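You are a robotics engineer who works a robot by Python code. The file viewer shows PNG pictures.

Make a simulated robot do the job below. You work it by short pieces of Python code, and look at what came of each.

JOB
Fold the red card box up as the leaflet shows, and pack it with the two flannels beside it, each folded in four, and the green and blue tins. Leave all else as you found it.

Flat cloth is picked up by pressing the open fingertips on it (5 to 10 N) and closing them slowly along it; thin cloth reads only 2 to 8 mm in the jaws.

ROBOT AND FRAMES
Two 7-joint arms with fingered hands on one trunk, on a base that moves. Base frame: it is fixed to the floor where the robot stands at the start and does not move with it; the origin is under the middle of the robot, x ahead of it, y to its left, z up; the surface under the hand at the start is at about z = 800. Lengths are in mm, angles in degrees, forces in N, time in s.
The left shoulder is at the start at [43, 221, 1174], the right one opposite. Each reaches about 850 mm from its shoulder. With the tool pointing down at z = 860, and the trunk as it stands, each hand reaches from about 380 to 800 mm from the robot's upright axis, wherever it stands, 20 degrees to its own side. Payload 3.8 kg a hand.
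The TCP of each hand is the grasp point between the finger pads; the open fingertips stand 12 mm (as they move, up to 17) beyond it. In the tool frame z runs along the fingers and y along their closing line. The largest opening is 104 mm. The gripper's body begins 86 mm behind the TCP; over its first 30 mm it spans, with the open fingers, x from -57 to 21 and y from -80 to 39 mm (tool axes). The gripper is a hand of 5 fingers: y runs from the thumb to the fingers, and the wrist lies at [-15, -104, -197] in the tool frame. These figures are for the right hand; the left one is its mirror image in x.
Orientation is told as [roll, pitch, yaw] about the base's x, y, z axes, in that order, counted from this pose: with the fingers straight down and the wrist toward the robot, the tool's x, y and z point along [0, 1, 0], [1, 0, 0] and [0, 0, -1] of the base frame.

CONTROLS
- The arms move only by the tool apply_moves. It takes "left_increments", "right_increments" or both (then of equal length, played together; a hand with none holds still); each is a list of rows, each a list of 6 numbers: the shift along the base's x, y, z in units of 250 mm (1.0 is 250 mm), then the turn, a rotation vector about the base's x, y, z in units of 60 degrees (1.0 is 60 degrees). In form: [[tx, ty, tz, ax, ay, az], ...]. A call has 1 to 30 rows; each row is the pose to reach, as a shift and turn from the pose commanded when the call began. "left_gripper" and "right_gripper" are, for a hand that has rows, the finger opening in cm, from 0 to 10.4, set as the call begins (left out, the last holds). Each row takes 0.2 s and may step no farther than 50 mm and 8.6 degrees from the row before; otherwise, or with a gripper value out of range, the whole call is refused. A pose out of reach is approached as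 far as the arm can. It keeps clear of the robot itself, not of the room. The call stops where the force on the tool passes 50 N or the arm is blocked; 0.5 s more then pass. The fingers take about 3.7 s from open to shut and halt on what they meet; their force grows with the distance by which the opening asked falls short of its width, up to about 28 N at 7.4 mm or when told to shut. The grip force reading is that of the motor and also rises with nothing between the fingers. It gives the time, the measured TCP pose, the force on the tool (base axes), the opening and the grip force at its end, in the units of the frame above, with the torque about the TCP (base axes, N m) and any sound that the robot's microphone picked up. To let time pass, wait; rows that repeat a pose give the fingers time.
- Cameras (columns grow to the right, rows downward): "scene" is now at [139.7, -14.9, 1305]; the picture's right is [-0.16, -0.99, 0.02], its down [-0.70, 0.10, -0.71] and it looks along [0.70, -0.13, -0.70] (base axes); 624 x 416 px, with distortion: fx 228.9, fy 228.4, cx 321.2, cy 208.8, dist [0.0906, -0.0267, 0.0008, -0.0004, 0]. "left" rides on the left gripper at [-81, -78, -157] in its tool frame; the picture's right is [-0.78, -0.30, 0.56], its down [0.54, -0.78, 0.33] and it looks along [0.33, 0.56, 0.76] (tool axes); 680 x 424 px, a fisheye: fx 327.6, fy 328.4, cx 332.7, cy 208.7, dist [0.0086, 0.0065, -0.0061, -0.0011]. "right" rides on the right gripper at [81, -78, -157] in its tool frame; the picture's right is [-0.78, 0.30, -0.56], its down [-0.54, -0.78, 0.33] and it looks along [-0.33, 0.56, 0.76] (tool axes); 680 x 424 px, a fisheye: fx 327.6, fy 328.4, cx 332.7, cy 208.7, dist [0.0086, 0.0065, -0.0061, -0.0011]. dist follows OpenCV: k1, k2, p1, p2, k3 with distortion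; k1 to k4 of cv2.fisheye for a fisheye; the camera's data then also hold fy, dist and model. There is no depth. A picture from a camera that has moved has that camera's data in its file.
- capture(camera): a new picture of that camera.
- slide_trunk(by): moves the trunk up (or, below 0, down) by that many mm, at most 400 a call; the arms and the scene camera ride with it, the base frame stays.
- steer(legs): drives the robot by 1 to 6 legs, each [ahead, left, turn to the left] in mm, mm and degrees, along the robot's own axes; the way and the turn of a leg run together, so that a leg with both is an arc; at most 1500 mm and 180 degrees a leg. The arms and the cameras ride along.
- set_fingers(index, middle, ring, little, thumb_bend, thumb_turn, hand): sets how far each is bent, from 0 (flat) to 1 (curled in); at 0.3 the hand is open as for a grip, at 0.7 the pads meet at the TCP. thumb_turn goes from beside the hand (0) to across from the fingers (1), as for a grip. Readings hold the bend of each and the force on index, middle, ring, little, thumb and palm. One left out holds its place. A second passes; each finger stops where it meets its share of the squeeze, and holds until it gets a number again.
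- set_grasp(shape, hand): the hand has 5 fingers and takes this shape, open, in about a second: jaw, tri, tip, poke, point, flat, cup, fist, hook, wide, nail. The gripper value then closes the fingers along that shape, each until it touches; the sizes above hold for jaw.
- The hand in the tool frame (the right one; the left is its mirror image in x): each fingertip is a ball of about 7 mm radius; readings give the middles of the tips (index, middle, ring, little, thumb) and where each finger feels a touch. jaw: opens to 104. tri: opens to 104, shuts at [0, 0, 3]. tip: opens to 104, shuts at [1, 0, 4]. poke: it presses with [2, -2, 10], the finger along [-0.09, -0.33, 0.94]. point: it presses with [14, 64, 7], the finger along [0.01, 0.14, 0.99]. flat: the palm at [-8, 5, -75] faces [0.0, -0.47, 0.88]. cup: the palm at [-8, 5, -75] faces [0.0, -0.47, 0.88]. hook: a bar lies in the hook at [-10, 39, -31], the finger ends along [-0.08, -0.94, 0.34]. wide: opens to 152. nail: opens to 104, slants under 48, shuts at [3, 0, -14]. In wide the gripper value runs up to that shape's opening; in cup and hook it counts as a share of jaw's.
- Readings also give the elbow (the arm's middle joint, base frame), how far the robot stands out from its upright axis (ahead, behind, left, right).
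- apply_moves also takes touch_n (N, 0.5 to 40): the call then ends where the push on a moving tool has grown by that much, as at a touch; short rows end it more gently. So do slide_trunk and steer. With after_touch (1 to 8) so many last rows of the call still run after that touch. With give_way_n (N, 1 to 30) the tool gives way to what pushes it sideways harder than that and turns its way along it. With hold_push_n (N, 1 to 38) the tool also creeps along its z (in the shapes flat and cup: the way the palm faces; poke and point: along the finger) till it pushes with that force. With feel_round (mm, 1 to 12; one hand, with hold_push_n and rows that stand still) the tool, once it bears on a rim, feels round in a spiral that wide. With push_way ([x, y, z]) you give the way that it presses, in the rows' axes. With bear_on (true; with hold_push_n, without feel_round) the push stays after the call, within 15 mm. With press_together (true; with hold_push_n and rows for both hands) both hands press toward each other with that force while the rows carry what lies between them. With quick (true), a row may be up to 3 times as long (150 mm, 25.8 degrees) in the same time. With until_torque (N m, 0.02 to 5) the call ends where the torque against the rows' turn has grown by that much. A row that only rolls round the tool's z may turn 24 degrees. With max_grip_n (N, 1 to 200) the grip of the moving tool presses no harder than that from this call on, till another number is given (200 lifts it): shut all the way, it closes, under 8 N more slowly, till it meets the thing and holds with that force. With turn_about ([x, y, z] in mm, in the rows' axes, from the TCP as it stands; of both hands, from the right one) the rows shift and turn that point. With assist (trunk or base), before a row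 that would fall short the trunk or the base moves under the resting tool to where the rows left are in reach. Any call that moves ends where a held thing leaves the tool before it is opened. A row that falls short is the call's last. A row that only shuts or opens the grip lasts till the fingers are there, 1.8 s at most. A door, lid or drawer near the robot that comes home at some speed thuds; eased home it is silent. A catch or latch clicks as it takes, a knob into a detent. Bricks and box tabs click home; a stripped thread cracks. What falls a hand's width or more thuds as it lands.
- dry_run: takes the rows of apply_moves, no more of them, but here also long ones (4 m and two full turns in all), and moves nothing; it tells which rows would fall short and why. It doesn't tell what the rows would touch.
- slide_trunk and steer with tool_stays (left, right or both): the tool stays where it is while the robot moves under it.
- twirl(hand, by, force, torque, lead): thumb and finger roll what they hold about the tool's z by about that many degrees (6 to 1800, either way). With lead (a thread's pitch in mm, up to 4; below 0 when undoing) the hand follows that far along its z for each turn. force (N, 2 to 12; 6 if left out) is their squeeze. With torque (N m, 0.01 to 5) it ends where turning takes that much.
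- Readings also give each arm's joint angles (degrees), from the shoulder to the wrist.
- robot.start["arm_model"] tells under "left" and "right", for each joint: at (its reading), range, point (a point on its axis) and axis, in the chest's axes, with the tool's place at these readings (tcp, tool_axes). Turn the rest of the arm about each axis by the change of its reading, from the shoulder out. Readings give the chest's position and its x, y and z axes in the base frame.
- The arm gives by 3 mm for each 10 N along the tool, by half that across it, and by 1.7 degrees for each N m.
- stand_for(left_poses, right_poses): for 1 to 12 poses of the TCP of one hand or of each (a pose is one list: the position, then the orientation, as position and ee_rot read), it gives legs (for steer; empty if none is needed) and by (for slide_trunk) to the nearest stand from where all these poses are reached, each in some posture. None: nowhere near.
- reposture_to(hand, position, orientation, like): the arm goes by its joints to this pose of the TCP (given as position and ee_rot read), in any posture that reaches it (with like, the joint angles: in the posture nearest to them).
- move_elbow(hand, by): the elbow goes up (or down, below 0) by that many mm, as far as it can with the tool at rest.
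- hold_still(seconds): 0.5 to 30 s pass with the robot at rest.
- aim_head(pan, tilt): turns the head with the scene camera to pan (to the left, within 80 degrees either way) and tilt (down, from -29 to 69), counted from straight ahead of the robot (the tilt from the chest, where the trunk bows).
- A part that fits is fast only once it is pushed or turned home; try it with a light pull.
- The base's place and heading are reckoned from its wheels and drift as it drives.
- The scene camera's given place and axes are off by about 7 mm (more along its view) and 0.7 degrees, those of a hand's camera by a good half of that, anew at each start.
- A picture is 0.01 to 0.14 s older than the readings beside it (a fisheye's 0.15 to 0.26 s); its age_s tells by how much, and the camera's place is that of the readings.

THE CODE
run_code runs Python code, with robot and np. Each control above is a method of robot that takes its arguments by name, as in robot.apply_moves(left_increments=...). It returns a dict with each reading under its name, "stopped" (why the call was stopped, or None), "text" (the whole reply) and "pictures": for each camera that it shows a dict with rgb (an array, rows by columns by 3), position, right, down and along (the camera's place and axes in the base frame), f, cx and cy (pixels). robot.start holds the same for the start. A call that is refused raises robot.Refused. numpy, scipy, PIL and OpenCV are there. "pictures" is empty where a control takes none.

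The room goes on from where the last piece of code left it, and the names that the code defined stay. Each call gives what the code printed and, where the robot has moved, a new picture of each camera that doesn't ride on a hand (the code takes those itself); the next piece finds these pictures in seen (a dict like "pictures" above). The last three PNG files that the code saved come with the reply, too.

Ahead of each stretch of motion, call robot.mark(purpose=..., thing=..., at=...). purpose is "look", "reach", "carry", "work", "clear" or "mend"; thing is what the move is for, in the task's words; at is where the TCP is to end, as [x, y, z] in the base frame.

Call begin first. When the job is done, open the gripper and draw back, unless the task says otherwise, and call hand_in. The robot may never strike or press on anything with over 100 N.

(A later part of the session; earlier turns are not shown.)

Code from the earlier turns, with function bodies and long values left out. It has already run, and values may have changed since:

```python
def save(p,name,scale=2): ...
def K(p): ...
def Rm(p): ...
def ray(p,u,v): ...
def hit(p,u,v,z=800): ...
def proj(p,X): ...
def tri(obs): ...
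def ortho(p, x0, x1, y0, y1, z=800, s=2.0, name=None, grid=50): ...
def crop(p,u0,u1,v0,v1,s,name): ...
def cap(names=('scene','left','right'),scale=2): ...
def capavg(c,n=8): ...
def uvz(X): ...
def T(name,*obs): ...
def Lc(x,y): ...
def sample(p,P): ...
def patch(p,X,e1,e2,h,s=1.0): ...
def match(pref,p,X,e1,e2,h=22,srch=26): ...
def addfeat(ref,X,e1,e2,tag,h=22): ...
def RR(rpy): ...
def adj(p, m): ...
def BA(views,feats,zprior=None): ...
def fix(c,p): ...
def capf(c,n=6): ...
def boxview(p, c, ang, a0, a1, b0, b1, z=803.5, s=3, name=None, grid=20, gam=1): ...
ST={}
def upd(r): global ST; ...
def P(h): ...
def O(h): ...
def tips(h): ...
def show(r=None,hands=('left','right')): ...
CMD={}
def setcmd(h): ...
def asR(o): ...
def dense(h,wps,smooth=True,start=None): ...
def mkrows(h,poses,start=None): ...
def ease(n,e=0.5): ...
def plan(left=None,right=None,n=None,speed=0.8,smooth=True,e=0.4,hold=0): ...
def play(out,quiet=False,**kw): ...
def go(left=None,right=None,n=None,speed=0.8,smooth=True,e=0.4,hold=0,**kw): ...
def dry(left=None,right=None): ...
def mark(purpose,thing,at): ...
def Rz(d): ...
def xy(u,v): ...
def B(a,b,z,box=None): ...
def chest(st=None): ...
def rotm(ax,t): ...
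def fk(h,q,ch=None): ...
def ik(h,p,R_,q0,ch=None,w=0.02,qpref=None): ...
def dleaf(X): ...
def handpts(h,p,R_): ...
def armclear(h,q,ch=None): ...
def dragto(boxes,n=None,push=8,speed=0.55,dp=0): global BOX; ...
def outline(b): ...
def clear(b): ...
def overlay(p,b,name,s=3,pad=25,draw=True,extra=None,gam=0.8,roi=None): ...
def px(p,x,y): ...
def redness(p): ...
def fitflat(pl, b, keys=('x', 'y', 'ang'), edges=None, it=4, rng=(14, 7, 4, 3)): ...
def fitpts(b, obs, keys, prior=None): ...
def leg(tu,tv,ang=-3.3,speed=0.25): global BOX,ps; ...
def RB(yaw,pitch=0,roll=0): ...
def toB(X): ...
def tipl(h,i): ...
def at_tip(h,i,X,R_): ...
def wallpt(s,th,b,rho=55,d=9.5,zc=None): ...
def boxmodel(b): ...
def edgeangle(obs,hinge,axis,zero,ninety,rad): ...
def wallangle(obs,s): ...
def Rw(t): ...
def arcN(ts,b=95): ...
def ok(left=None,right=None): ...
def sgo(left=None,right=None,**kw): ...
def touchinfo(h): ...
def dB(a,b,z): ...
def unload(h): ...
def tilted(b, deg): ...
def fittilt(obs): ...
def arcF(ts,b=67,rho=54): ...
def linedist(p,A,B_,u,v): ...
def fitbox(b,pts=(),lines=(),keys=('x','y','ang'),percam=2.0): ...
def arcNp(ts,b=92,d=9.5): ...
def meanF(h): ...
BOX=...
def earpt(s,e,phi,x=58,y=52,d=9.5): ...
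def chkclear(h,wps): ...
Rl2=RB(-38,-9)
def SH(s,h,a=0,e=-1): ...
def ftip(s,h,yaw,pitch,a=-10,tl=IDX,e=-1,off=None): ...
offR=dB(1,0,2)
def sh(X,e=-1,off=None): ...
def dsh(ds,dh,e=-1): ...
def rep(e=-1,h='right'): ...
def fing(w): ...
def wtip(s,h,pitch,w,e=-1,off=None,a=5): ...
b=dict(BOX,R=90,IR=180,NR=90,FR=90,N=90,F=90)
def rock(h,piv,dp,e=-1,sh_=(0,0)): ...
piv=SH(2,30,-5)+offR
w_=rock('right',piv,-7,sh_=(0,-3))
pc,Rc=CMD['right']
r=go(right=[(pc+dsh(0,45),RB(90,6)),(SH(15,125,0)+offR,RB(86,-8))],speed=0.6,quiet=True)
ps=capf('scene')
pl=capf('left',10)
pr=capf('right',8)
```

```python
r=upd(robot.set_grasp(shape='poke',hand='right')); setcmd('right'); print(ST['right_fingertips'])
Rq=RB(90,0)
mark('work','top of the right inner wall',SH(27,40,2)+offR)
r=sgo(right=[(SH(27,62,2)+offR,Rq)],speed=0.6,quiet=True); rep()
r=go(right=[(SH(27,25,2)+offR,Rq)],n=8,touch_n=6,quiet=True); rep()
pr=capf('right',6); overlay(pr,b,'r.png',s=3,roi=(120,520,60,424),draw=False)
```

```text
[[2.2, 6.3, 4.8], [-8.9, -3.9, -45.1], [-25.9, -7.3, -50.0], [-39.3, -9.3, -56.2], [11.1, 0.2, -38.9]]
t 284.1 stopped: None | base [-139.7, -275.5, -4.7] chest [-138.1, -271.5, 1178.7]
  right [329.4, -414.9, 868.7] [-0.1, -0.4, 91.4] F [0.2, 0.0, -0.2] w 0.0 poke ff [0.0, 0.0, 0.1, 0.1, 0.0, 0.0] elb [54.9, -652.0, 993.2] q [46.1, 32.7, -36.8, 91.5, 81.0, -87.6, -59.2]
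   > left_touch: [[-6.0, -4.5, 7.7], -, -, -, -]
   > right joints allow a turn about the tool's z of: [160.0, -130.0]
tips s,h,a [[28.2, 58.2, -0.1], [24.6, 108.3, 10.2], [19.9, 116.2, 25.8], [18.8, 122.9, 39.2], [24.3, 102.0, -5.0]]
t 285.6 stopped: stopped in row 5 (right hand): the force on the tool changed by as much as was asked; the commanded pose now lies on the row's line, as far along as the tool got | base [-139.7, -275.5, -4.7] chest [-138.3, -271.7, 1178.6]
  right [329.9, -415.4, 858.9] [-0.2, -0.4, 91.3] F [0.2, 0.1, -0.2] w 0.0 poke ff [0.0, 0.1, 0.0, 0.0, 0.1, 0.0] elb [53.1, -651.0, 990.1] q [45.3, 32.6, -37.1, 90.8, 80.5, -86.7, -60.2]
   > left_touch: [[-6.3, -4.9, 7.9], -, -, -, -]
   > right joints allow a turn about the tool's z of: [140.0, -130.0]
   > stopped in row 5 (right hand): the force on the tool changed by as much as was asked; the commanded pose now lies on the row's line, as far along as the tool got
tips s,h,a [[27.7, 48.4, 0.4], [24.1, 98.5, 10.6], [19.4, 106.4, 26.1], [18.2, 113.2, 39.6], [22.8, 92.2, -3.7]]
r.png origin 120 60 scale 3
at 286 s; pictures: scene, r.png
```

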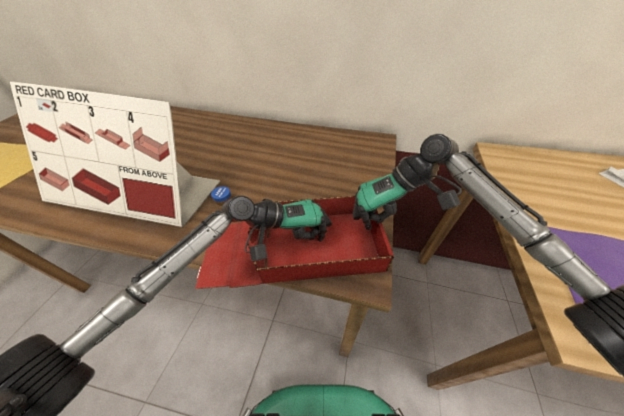

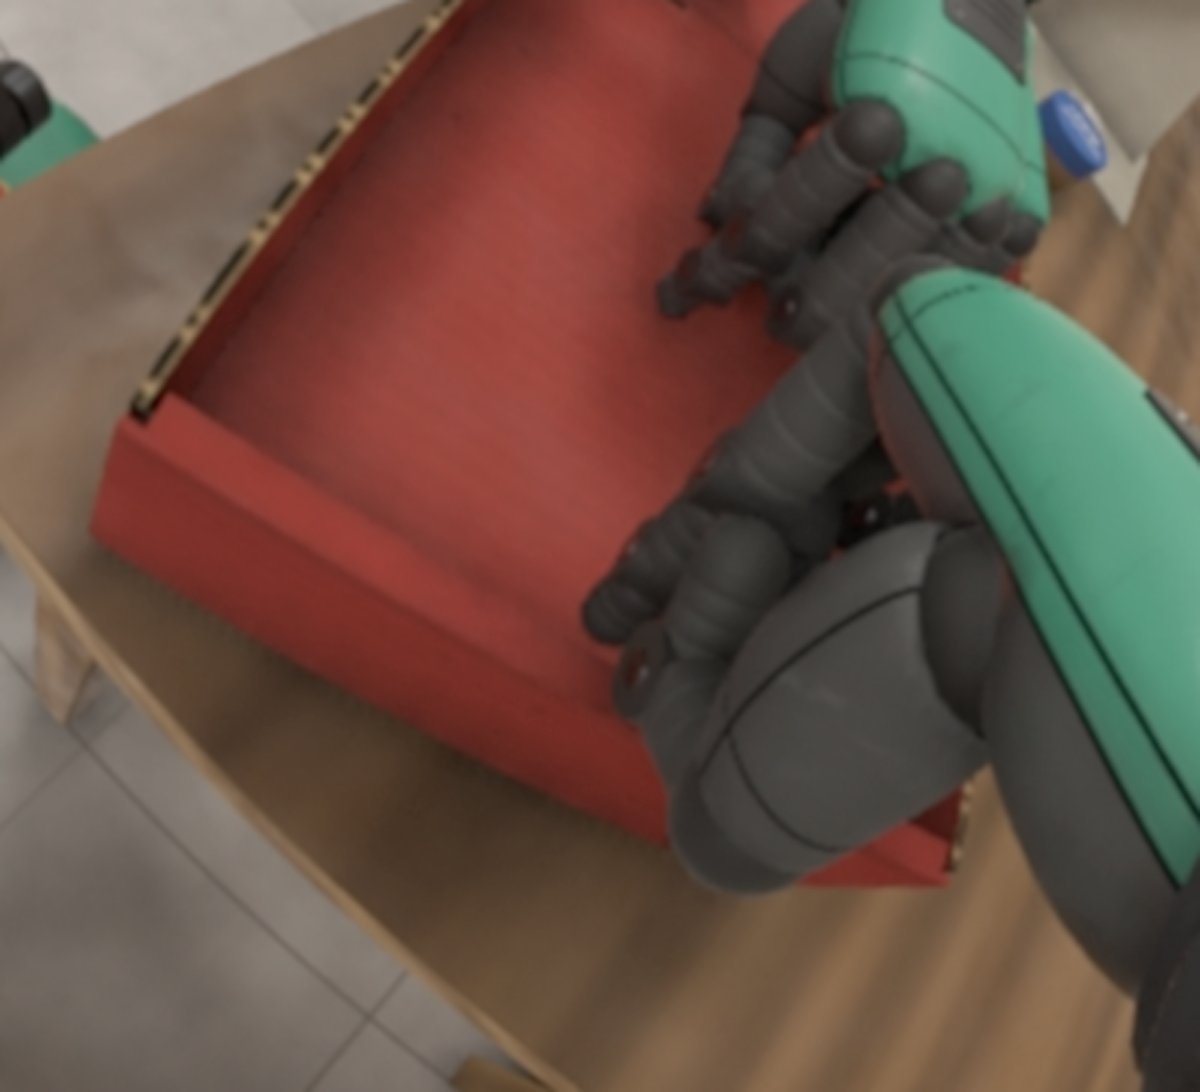

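```python
r=go(right=[(SH(32,49,2)+offR,Rq),(SH(32,38,2)+offR,Rq)],n=6,hold=2,quiet=True); rep()
pl=capf('left',10); pr=capf('right',6); overlay(pr,b,'r.png',s=3,roi=(120,520,60,424),draw=False)
overlay(pl,b,'l.png',s=5,roi=(270,470,20,205),gam=0.55,draw=False)
```

```text
t 287.3 stopped: None | base [-139.7, -275.4, -4.7] chest [-139.1, -270.5, 1178.6]
  right [330.2, -406.7, 851.8] [0.1, 0.5, 91.3] F [0.4, 5.1, 12.1] w 0.0 poke ff [0.0, 0.0, 0.0, 0.1, 12.1, 0.1] elb [56.1, -645.2, 988.1] q [45.6, 31.4, -38.4, 89.9, 79.1, -86.2, -59.8]
   > left_mean force: [-0.22, -1.01, 15.21]
   > left_touch: [[-6.1, -4.2, 7.8], -, -, -, -]
   > right_mean force: [0.24, 5.07, 11.81]
   > right_touch: [-, -, -, -, [2.2, -28.9, -24.5]]
   > right joints allow a turn about the tool's z of: [160.0, -130.0]
right finger 4 touch at [   1.4 -136.7  876.6] tip [  -2.  -109.4  893.7] offset(tool) [ -3.4 -27.1  17.4] N 12.1
tips s,h,a [[36.3, 41.3, 0.9], [33.5, 91.4, 11.3], [28.9, 99.3, 26.9], [27.9, 106.0, 40.4], [34.6, 86.2, -3.0]]
r.png origin 120 60 scale 3
l.png origin 270 20 scale 5
at 287 s; pictures: scene, r.png, l.png
```

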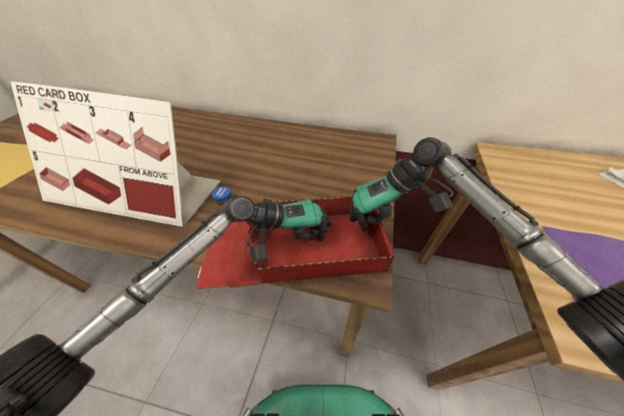

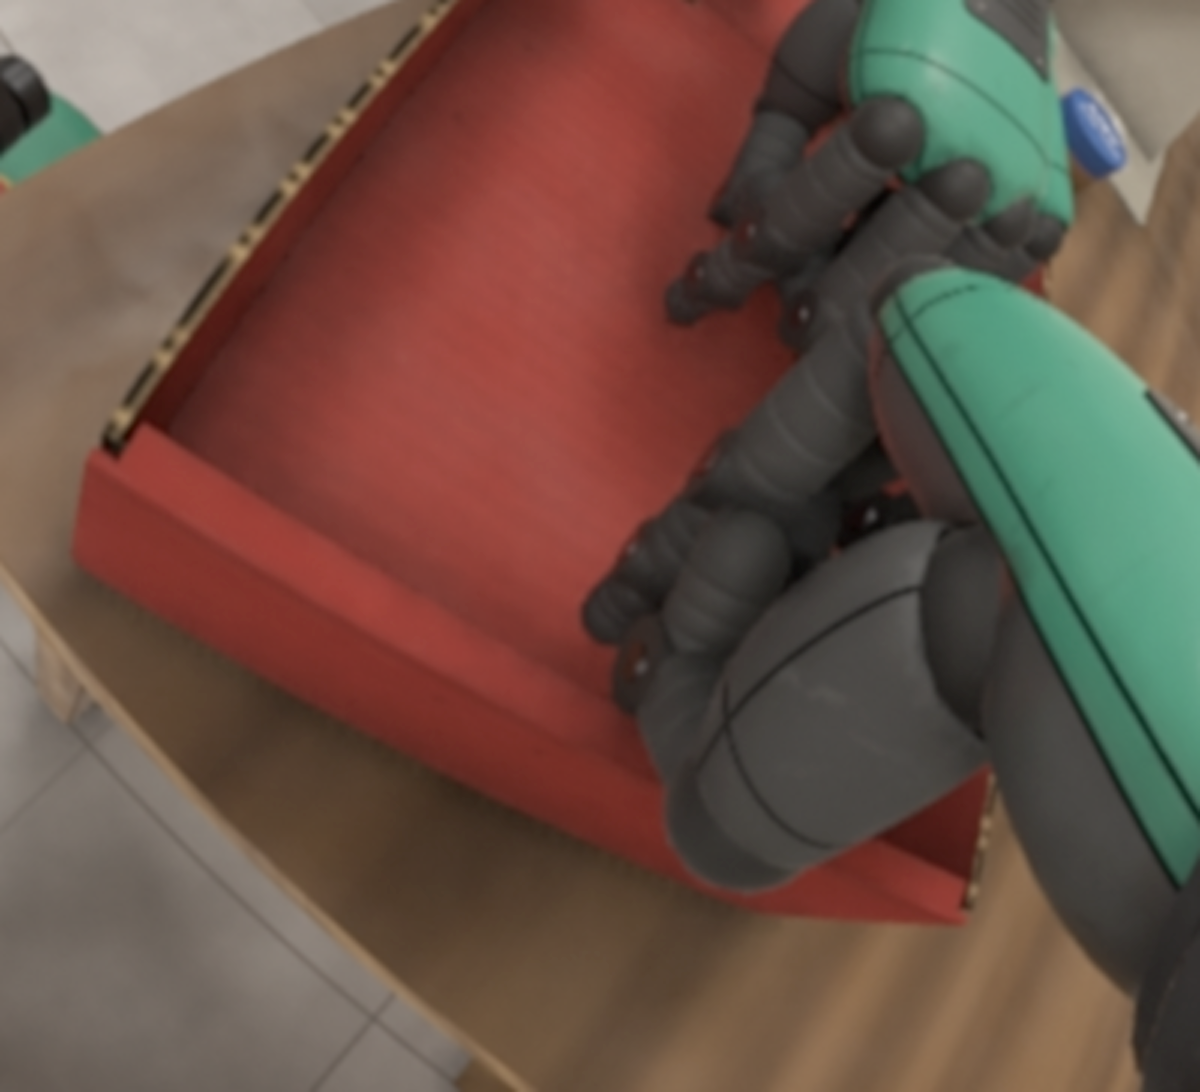

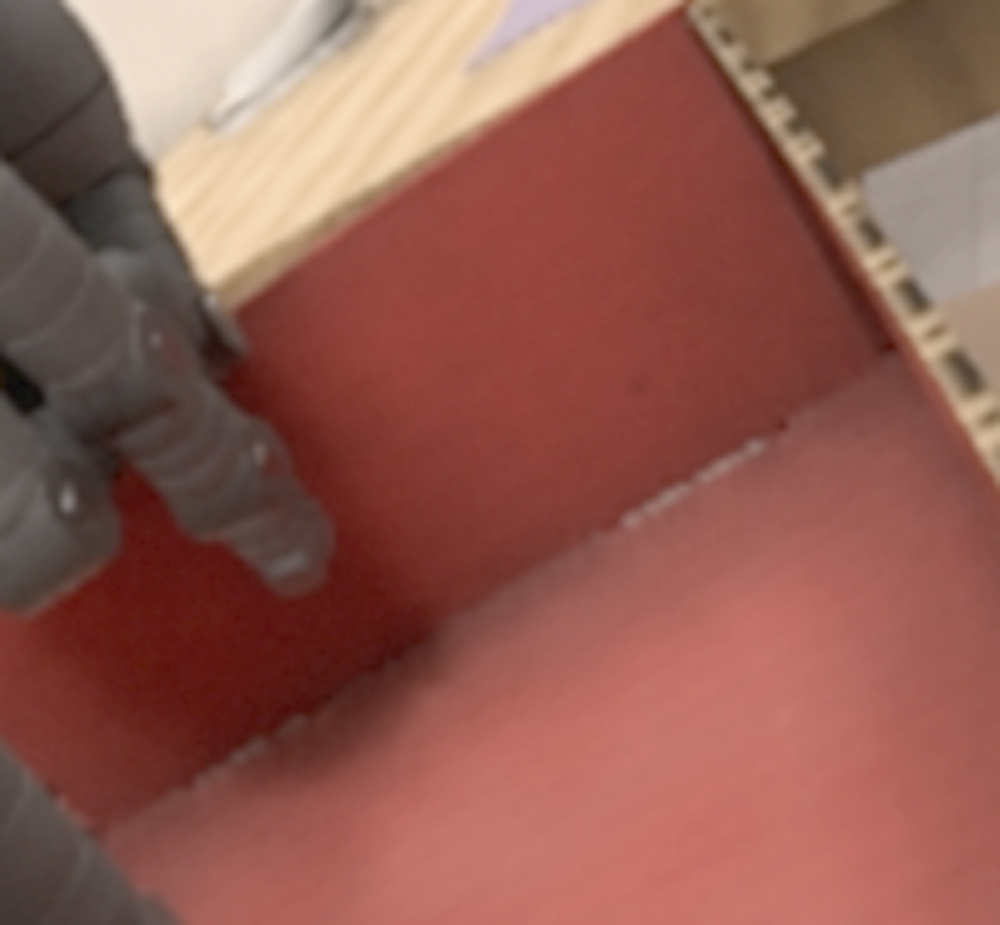

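```python
r=go(right=[(SH(30,29,2)+offR,Rq)],n=4,hold=2,quiet=True); rep()
pl=capf('left',10)
overlay(pl,b,'l.png',s=5,roi=(270,470,20,205),gam=0.55,draw=False)
```

```text
t 289.0 stopped: None | base [-139.7, -275.4, -4.7] chest [-140.0, -269.0, 1178.7]
  right [329.8, -405.4, 849.2] [-0.3, 1.2, 91.4] F [0.1, 11.6, 22.5] w 0.0 poke ff [0.0, 0.1, 0.1, 0.0, 23.8, 0.1] elb [56.1, -645.2, 988.1] q [45.6, 31.3, -38.8, 89.9, 78.3, -85.9, -59.7]
   > left_mean force: [1.06, -1.3, 14.29]
   > left_touch: [[-6.5, -3.3, 9.0], -, -, -, -]
   > right_mean force: [-0.53, 10.81, 22.73]
   > right_touch: [-, -, -, -, [1.9, -30.2, -26.5]]
   > right joints allow a turn about the tool's z of: [160.0, -130.0]
right finger 4 touch at [   1.2 -136.3  876.3] tip [  -2.7 -107.6  891.1] offset(tool) [ -3.7 -28.4  15.4] N 23.8
tips s,h,a [[37.6, 38.7, 0.6], [35.4, 88.9, 10.6], [30.9, 97.0, 26.2], [30.0, 103.8, 39.6], [36.4, 83.6, -3.7]]
l.png origin 270 20 scale 5
at 289 s; pictures: scene, l.png
```

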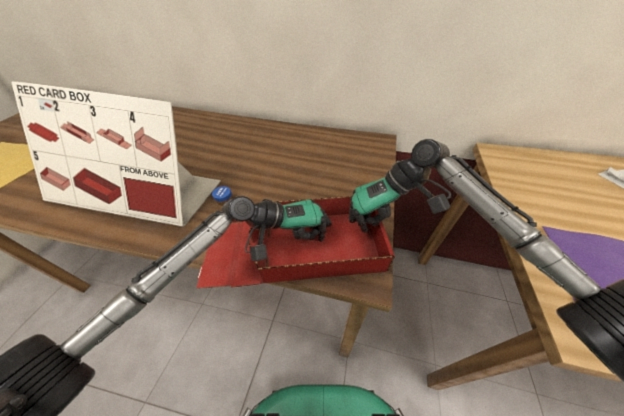

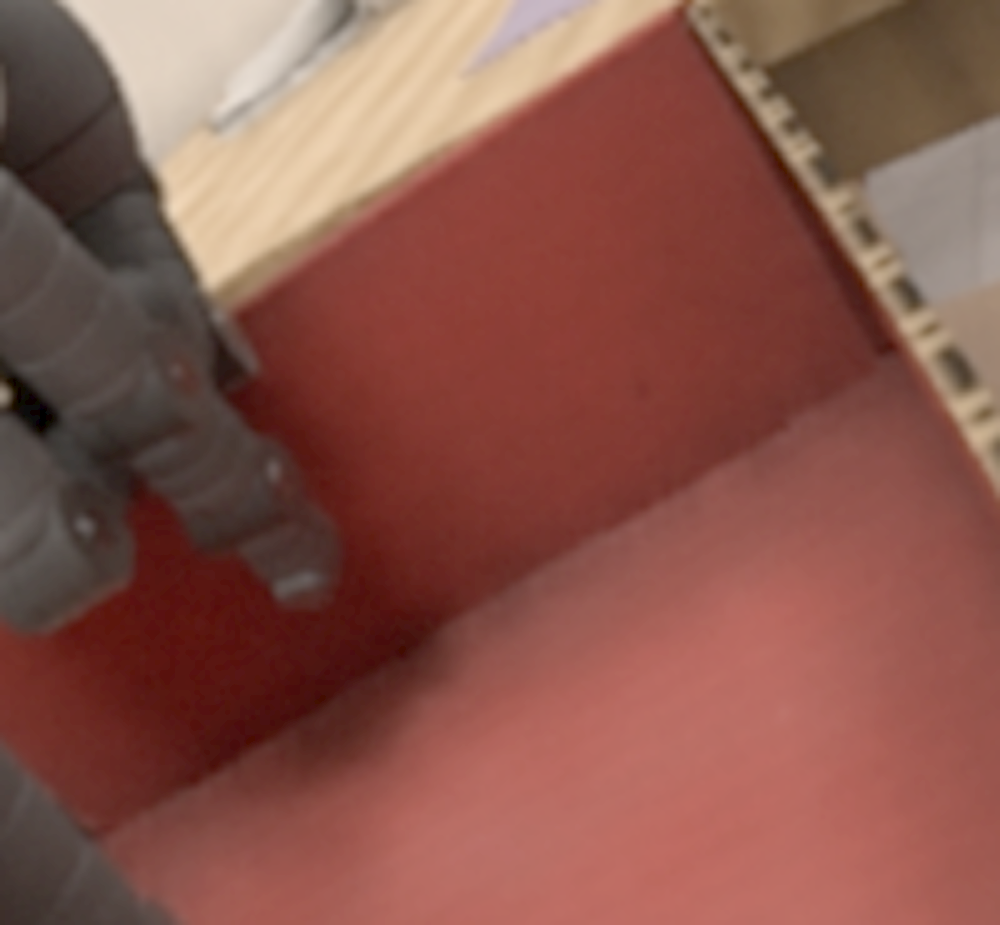

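```python
mark('clear','right end wall of the red card box',SH(45,100,6)+offR)
r=go(right=[(SH(34,65,3)+offR,Rq),(SH(45,102,6)+offR,RB(87,-8))],speed=0.5,quiet=True); rep()
ps=capf('scene'); pl=capf('left',10); pr=capf('right',8)
overlay(pl,b,'l.png',s=5,roi=(270,470,20,205),gam=0.55,draw=False)
overlay(pr,b,'r.png',s=2,roi=(0,680,0,424),draw=False); overlay(ps,b,'s.png',s=6,roi=(185,425,165,300),draw=False)
```

```text
t 290.2 stopped: None | base [-139.7, -275.5, -4.7] chest [-138.0, -272.0, 1178.4]
  right [333.0, -404.7, 897.1] [0.6, -9.0, 88.1] F [0.4, -0.1, -0.7] w 0.0 poke ff [0.1, 0.1, 0.0, 0.0, 0.0, 0.0] elb [50.0, -652.0, 988.8] q [44.3, 32.4, -31.7, 92.0, 86.6, -85.8, -57.7]
   > left_touch: [[-6.8, -4.4, 8.9], -, -, -, -]
   > right joints allow a turn about the tool's z of: [130.0, -130.0]
tips s,h,a [[38.8, 86.7, 3.8], [27.3, 135.6, 14.0], [20.5, 142.5, 29.3], [17.7, 148.8, 42.7], [28.8, 129.6, -0.4]]
l.png origin 270 20 scale 5
r.png origin 0 0 scale 2
s.png origin 185 165 scale 6
at 290 s; pictures: scene, l.png, r.png, s.png
```

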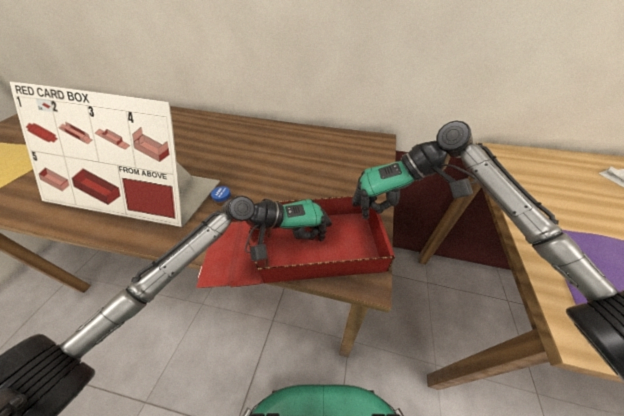

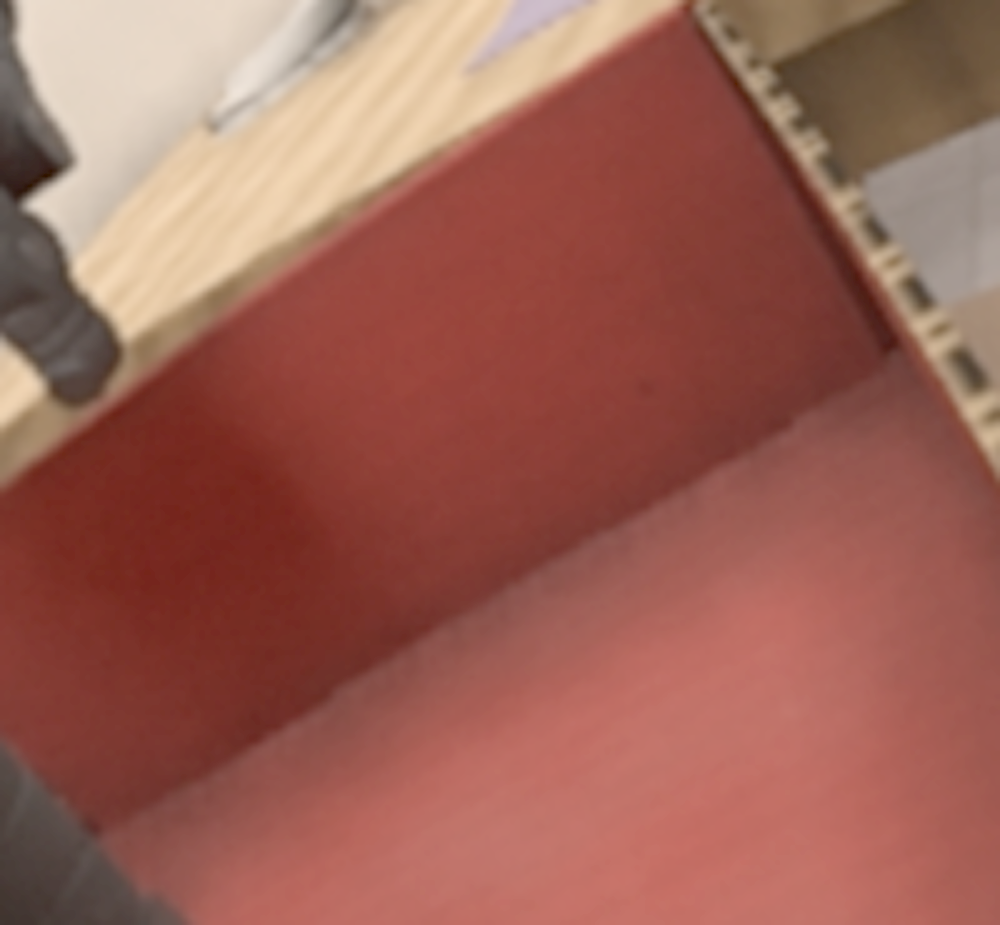

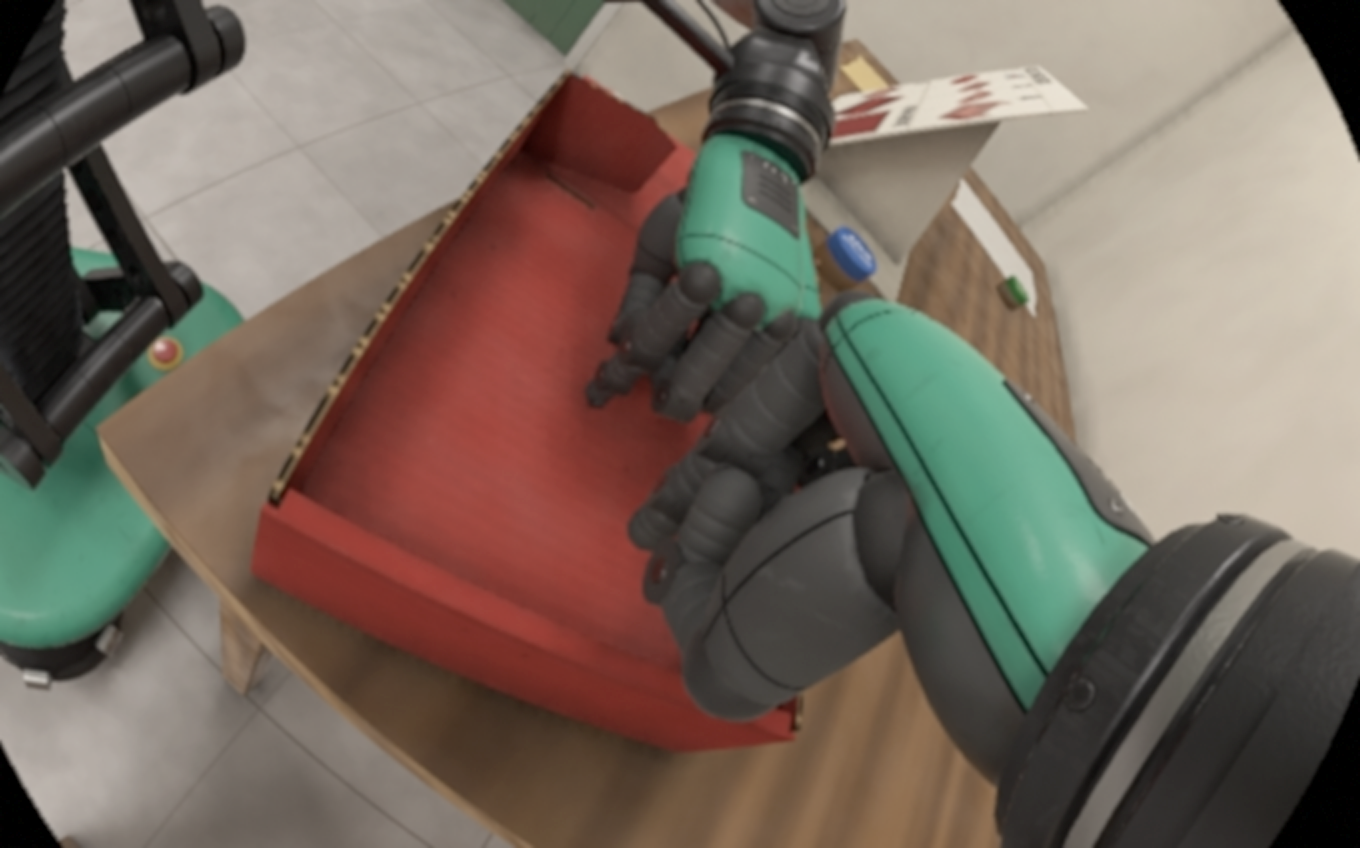

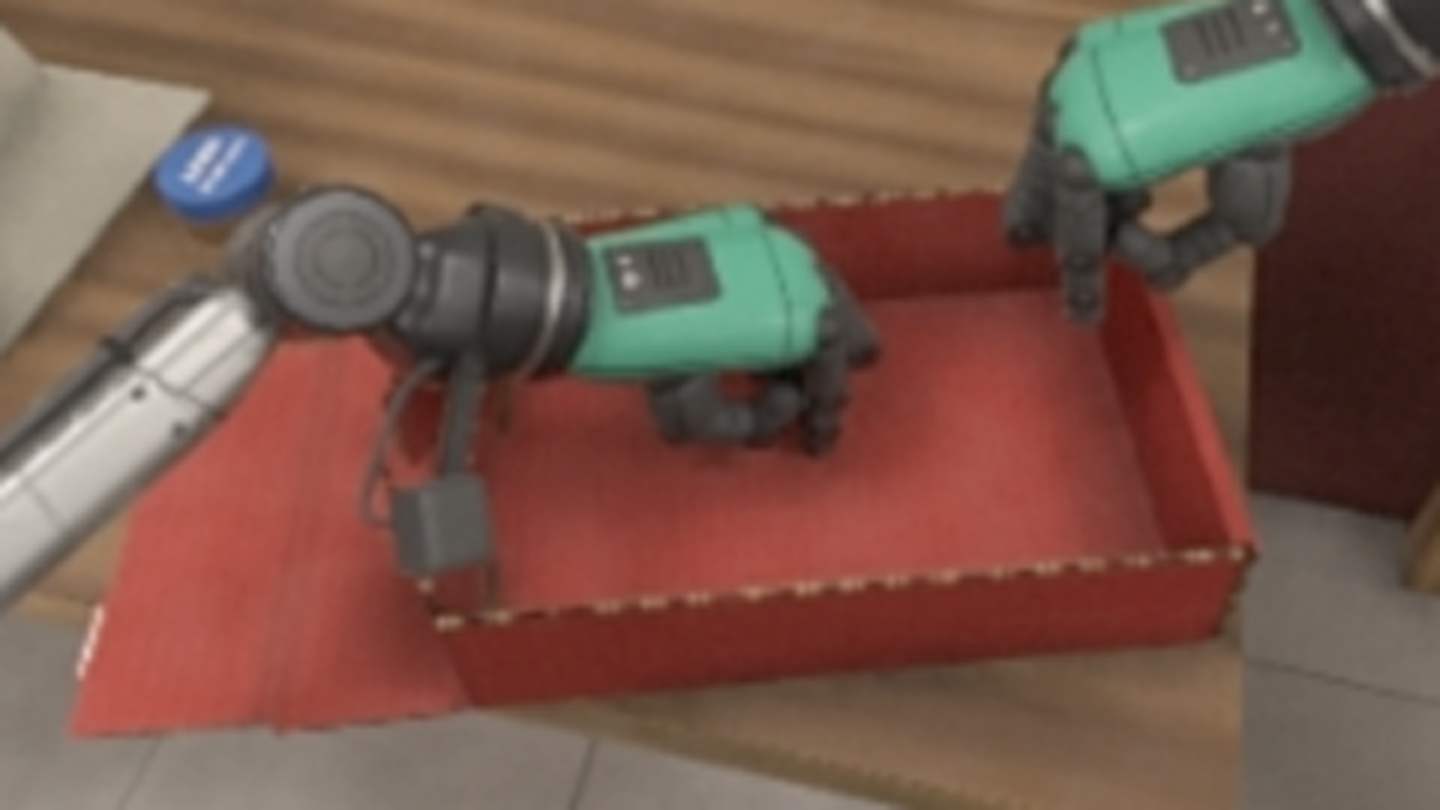

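```python
pr=capf('right',12); pl=capf('left',8)
BOX.update(N=87,F=87,R=90,IR=180,NR=90,FR=90)
overlay(ps,BOX,'s.png',s=6,roi=(185,425,165,300),draw=False)
overlay(pr,BOX,'r.png',s=2,roi=(0,680,0,424),draw=False)
pts=[(('N',1),px(ps,440,623)),(('N',2),px(ps,1240,553)),(('N',0),px(ps,470,707)),(('N',3),px(ps,1220,637)),(('IL',2),px(ps,73,737)),(('L',2),px(ps,277,732)),(('floor',1),px(ps,1085,288)),
(('N',1),px(pr,570,76)),(('N',2),px(pr,276,500)),(('R',3),px(pr,252,570)),(('F',2),px(pr,798,728)),(('R',0),px(pr,683,750)),(('NL',3),px(pr,676,146)),(('NL',2),px(pr,650,115)),(('NL',5),px(pr,632,191))]
lines=[(('F',1,2),px(ps,600,212)),(('F',1,2),px(ps,950,192))]
b2=fitbox(BOX,pts,lines,keys=('x','y','ang','N','F','NL'),percam=3)
overlay(ps,b2,'s.png',s=6,roi=(185,425,165,300)); overlay(pr,b2,'r.png',s=8,roi=(240,370,20,130)); overlay(pl,b2,'l.png',s=2,roi=(0,680,0,424))
```

```text
s.png origin 185 165 scale 6
r.png origin 0 0 scale 2
{'x': 325.6, 'y': -299.1, 'ang': 1.6, 'N': 88.3, 'F': 89.6, 'NL': 63.8} off {'right': [0.5, 1.9, -0.3], 'scene': [-0.5, -1.9, -3.3]} res [-0.6  0.4  1.1 -0.5  0.6 -0.2 -2.4 -0.5 -0.7  0.4 -0.2  0.   2.4 -1.4 -0.2 -1.1 -0.2 -2.3  1.6  1.5  0.1  0.3  0.   1.7 -1.4 -0.3  2.4  2.4 -3.4 -0.8  0.9
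 -0. ]
s.png origin 185 165 scale 6
r.png origin 240 20 scale 8
l.png origin 0 0 scale 2
at 290 s; pictures: s.png, r.png, l.png
```

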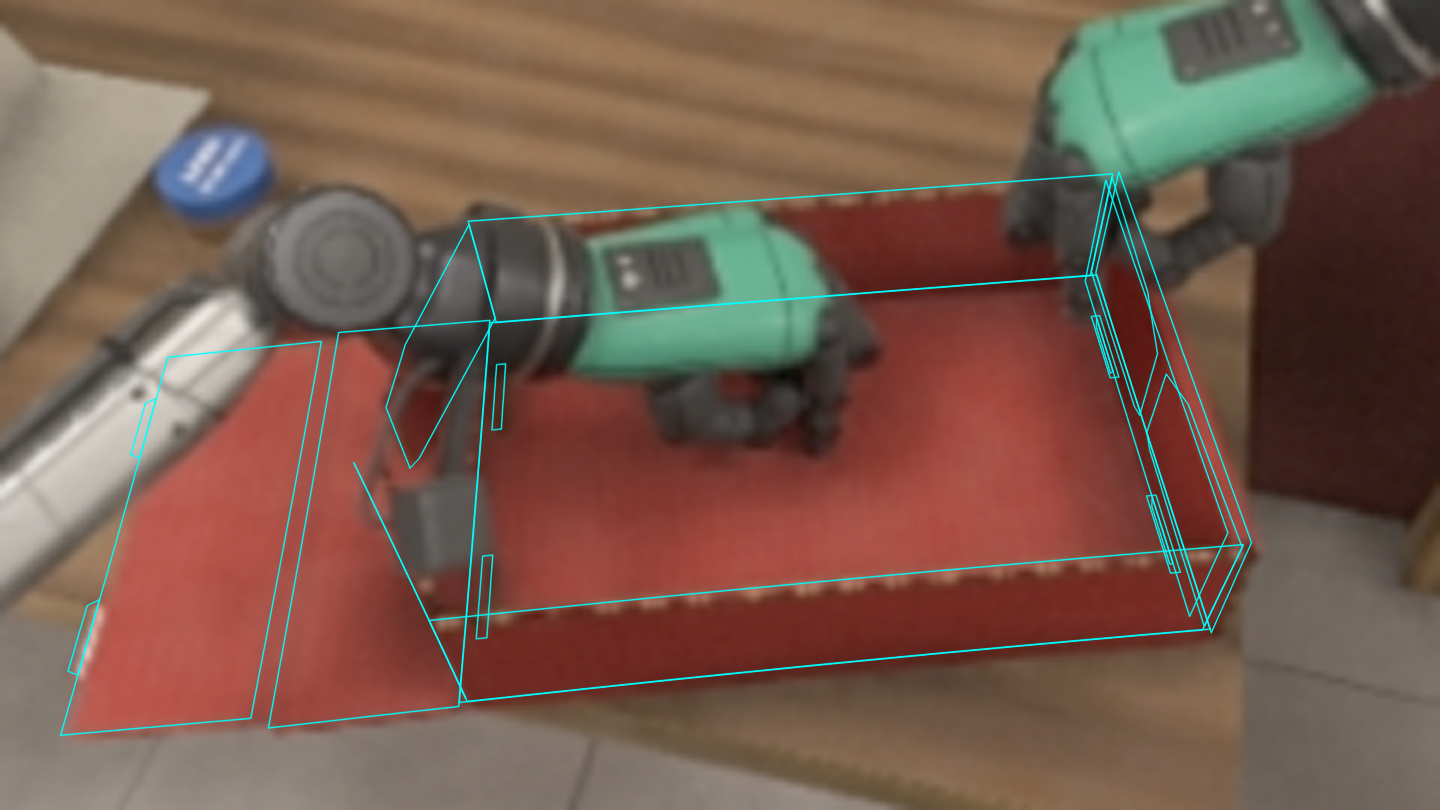

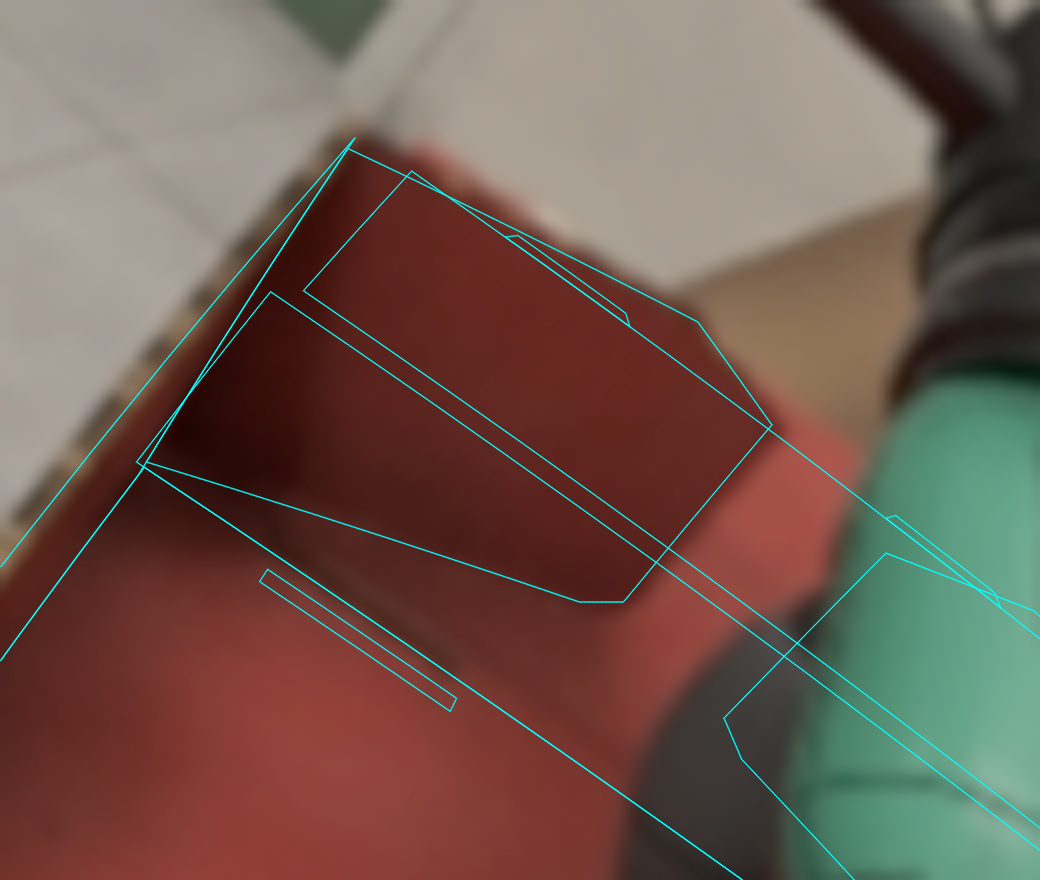

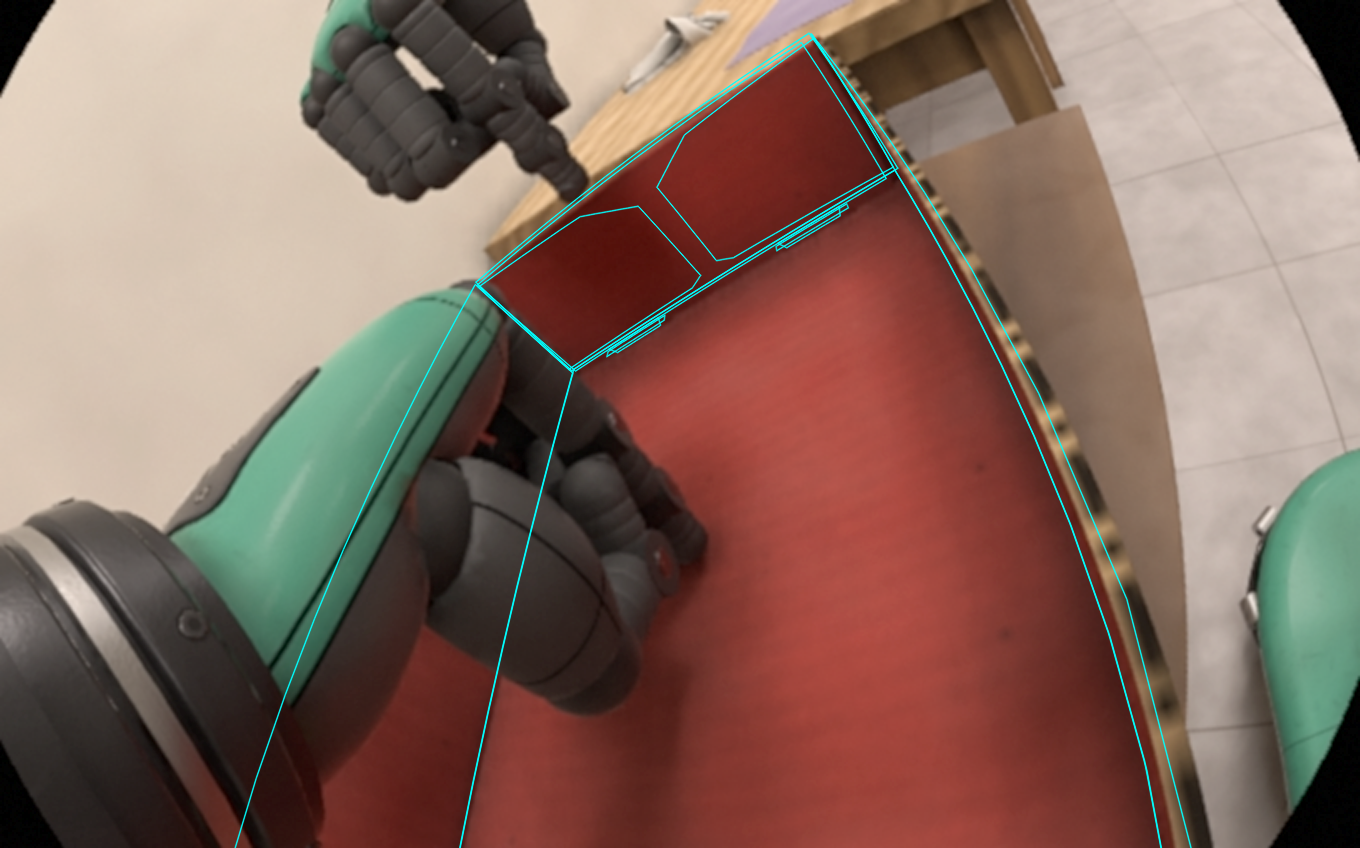

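```python
BOX.update({k:b2[k] for k in('c','ang')}); BOX.update(N=88,F=88.5,NL=65,FL=68)
offR=dB(0,0,2); offL=dB(-1,-3,0)
unload('left')
WL=[at_tip('left',0,B(6,12,862),RB(-78,-20)),at_tip('left',0,B(15,100,905),RB(-62,-14)),at_tip('left',0,B(48,185,900),RB(-42,-9)),at_tip('left',0,earpt(1,1,50,58,75)+offL,Rl2)]
Rp=RB(80,-26)
WR=[at_tip('right',0,B(6,-70,885),RB(84,-16)),at_tip('right',0,B(8,-32,850),Rp),at_tip('right',0,B(8,-25,823),Rp)]
chkclear('left',WL); print(ok(left=WL,right=WR))
mark('reach','floor and far-left ear of the red card box',WL[-1][0])
r=go(left=WL,right=WR,speed=0.6,quiet=True)
mark('work','hold the floor of the red card box down',at_tip('right',0,B(8,-25,814),Rp)[0])
r=go(right=[at_tip('right',0,B(8,-25,806),Rp)],n=4,touch_n=4,quiet=True)
r=upd(robot.apply_moves(right_increments=[[0]*6]*4,hold_push_n=15,bear_on=True)); setcmd('right'); show(r); touchinfo('right')
ps=capf('scene'); pl=capf('left'); pr=capf('right')
overlay(ps,BOX,'s.png',s=0); overlay(pl,BOX,'l.png',s=0); overlay(pr,BOX,'r.png',s=3,roi=(150,500,0,250))
```

```text
leaflet clearance [(185, 207), (196, 218), (132, 208), (125, 201)]
True
t 295.0 stopped: None | base [-139.7, -275.5, -4.7] chest [-138.5, -271.7, 1178.7]
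  left [380.4, -114.7, 881.2] [-0.4, -8.5, -36.4] F [0.5, 0.0, 0.0] w 0.0 poke ff [0.0, 0.1, 0.0, 0.1, 0.0, 0.0] elb [20.0, 164.8, 1007.1] q [24.1, 53.2, -24.2, 115.2, 54.7, -56.8, 3.8]
  right [337.7, -325.2, 817.2] [0.0, -26.5, 81.8] F [-1.7, -3.3, 16.7] w 0.0 poke ff [17.5, 0.0, 0.0, 0.0, 0.1, 0.0] elb [13.9, -606.1, 935.1] q [30.9, 22.9, -29.4, 84.9, 89.1, -68.1, -70.4]
   > left_mean force: [0.35, 0.11, -0.03]
   > right_mean force: [-1.23, -2.33, 11.47]
   > right_touch: [[4.7, 3.3, 11.6], -, -, -, -]
   > right joints allow a turn about the tool's z of: [140.0, -120.0]
right finger 0 touch at [  8.1 -17.6 808.3] tip [ 10.  -24.5 814.6] offset(tool) [3.1 3.  8.6] N 17.5
s.png origin 169 168 scale 6
l.png origin 280 0 scale 2
r.png origin 150 0 scale 3
at 295 s; pictures: scene, s.png, l.png, r.png
```

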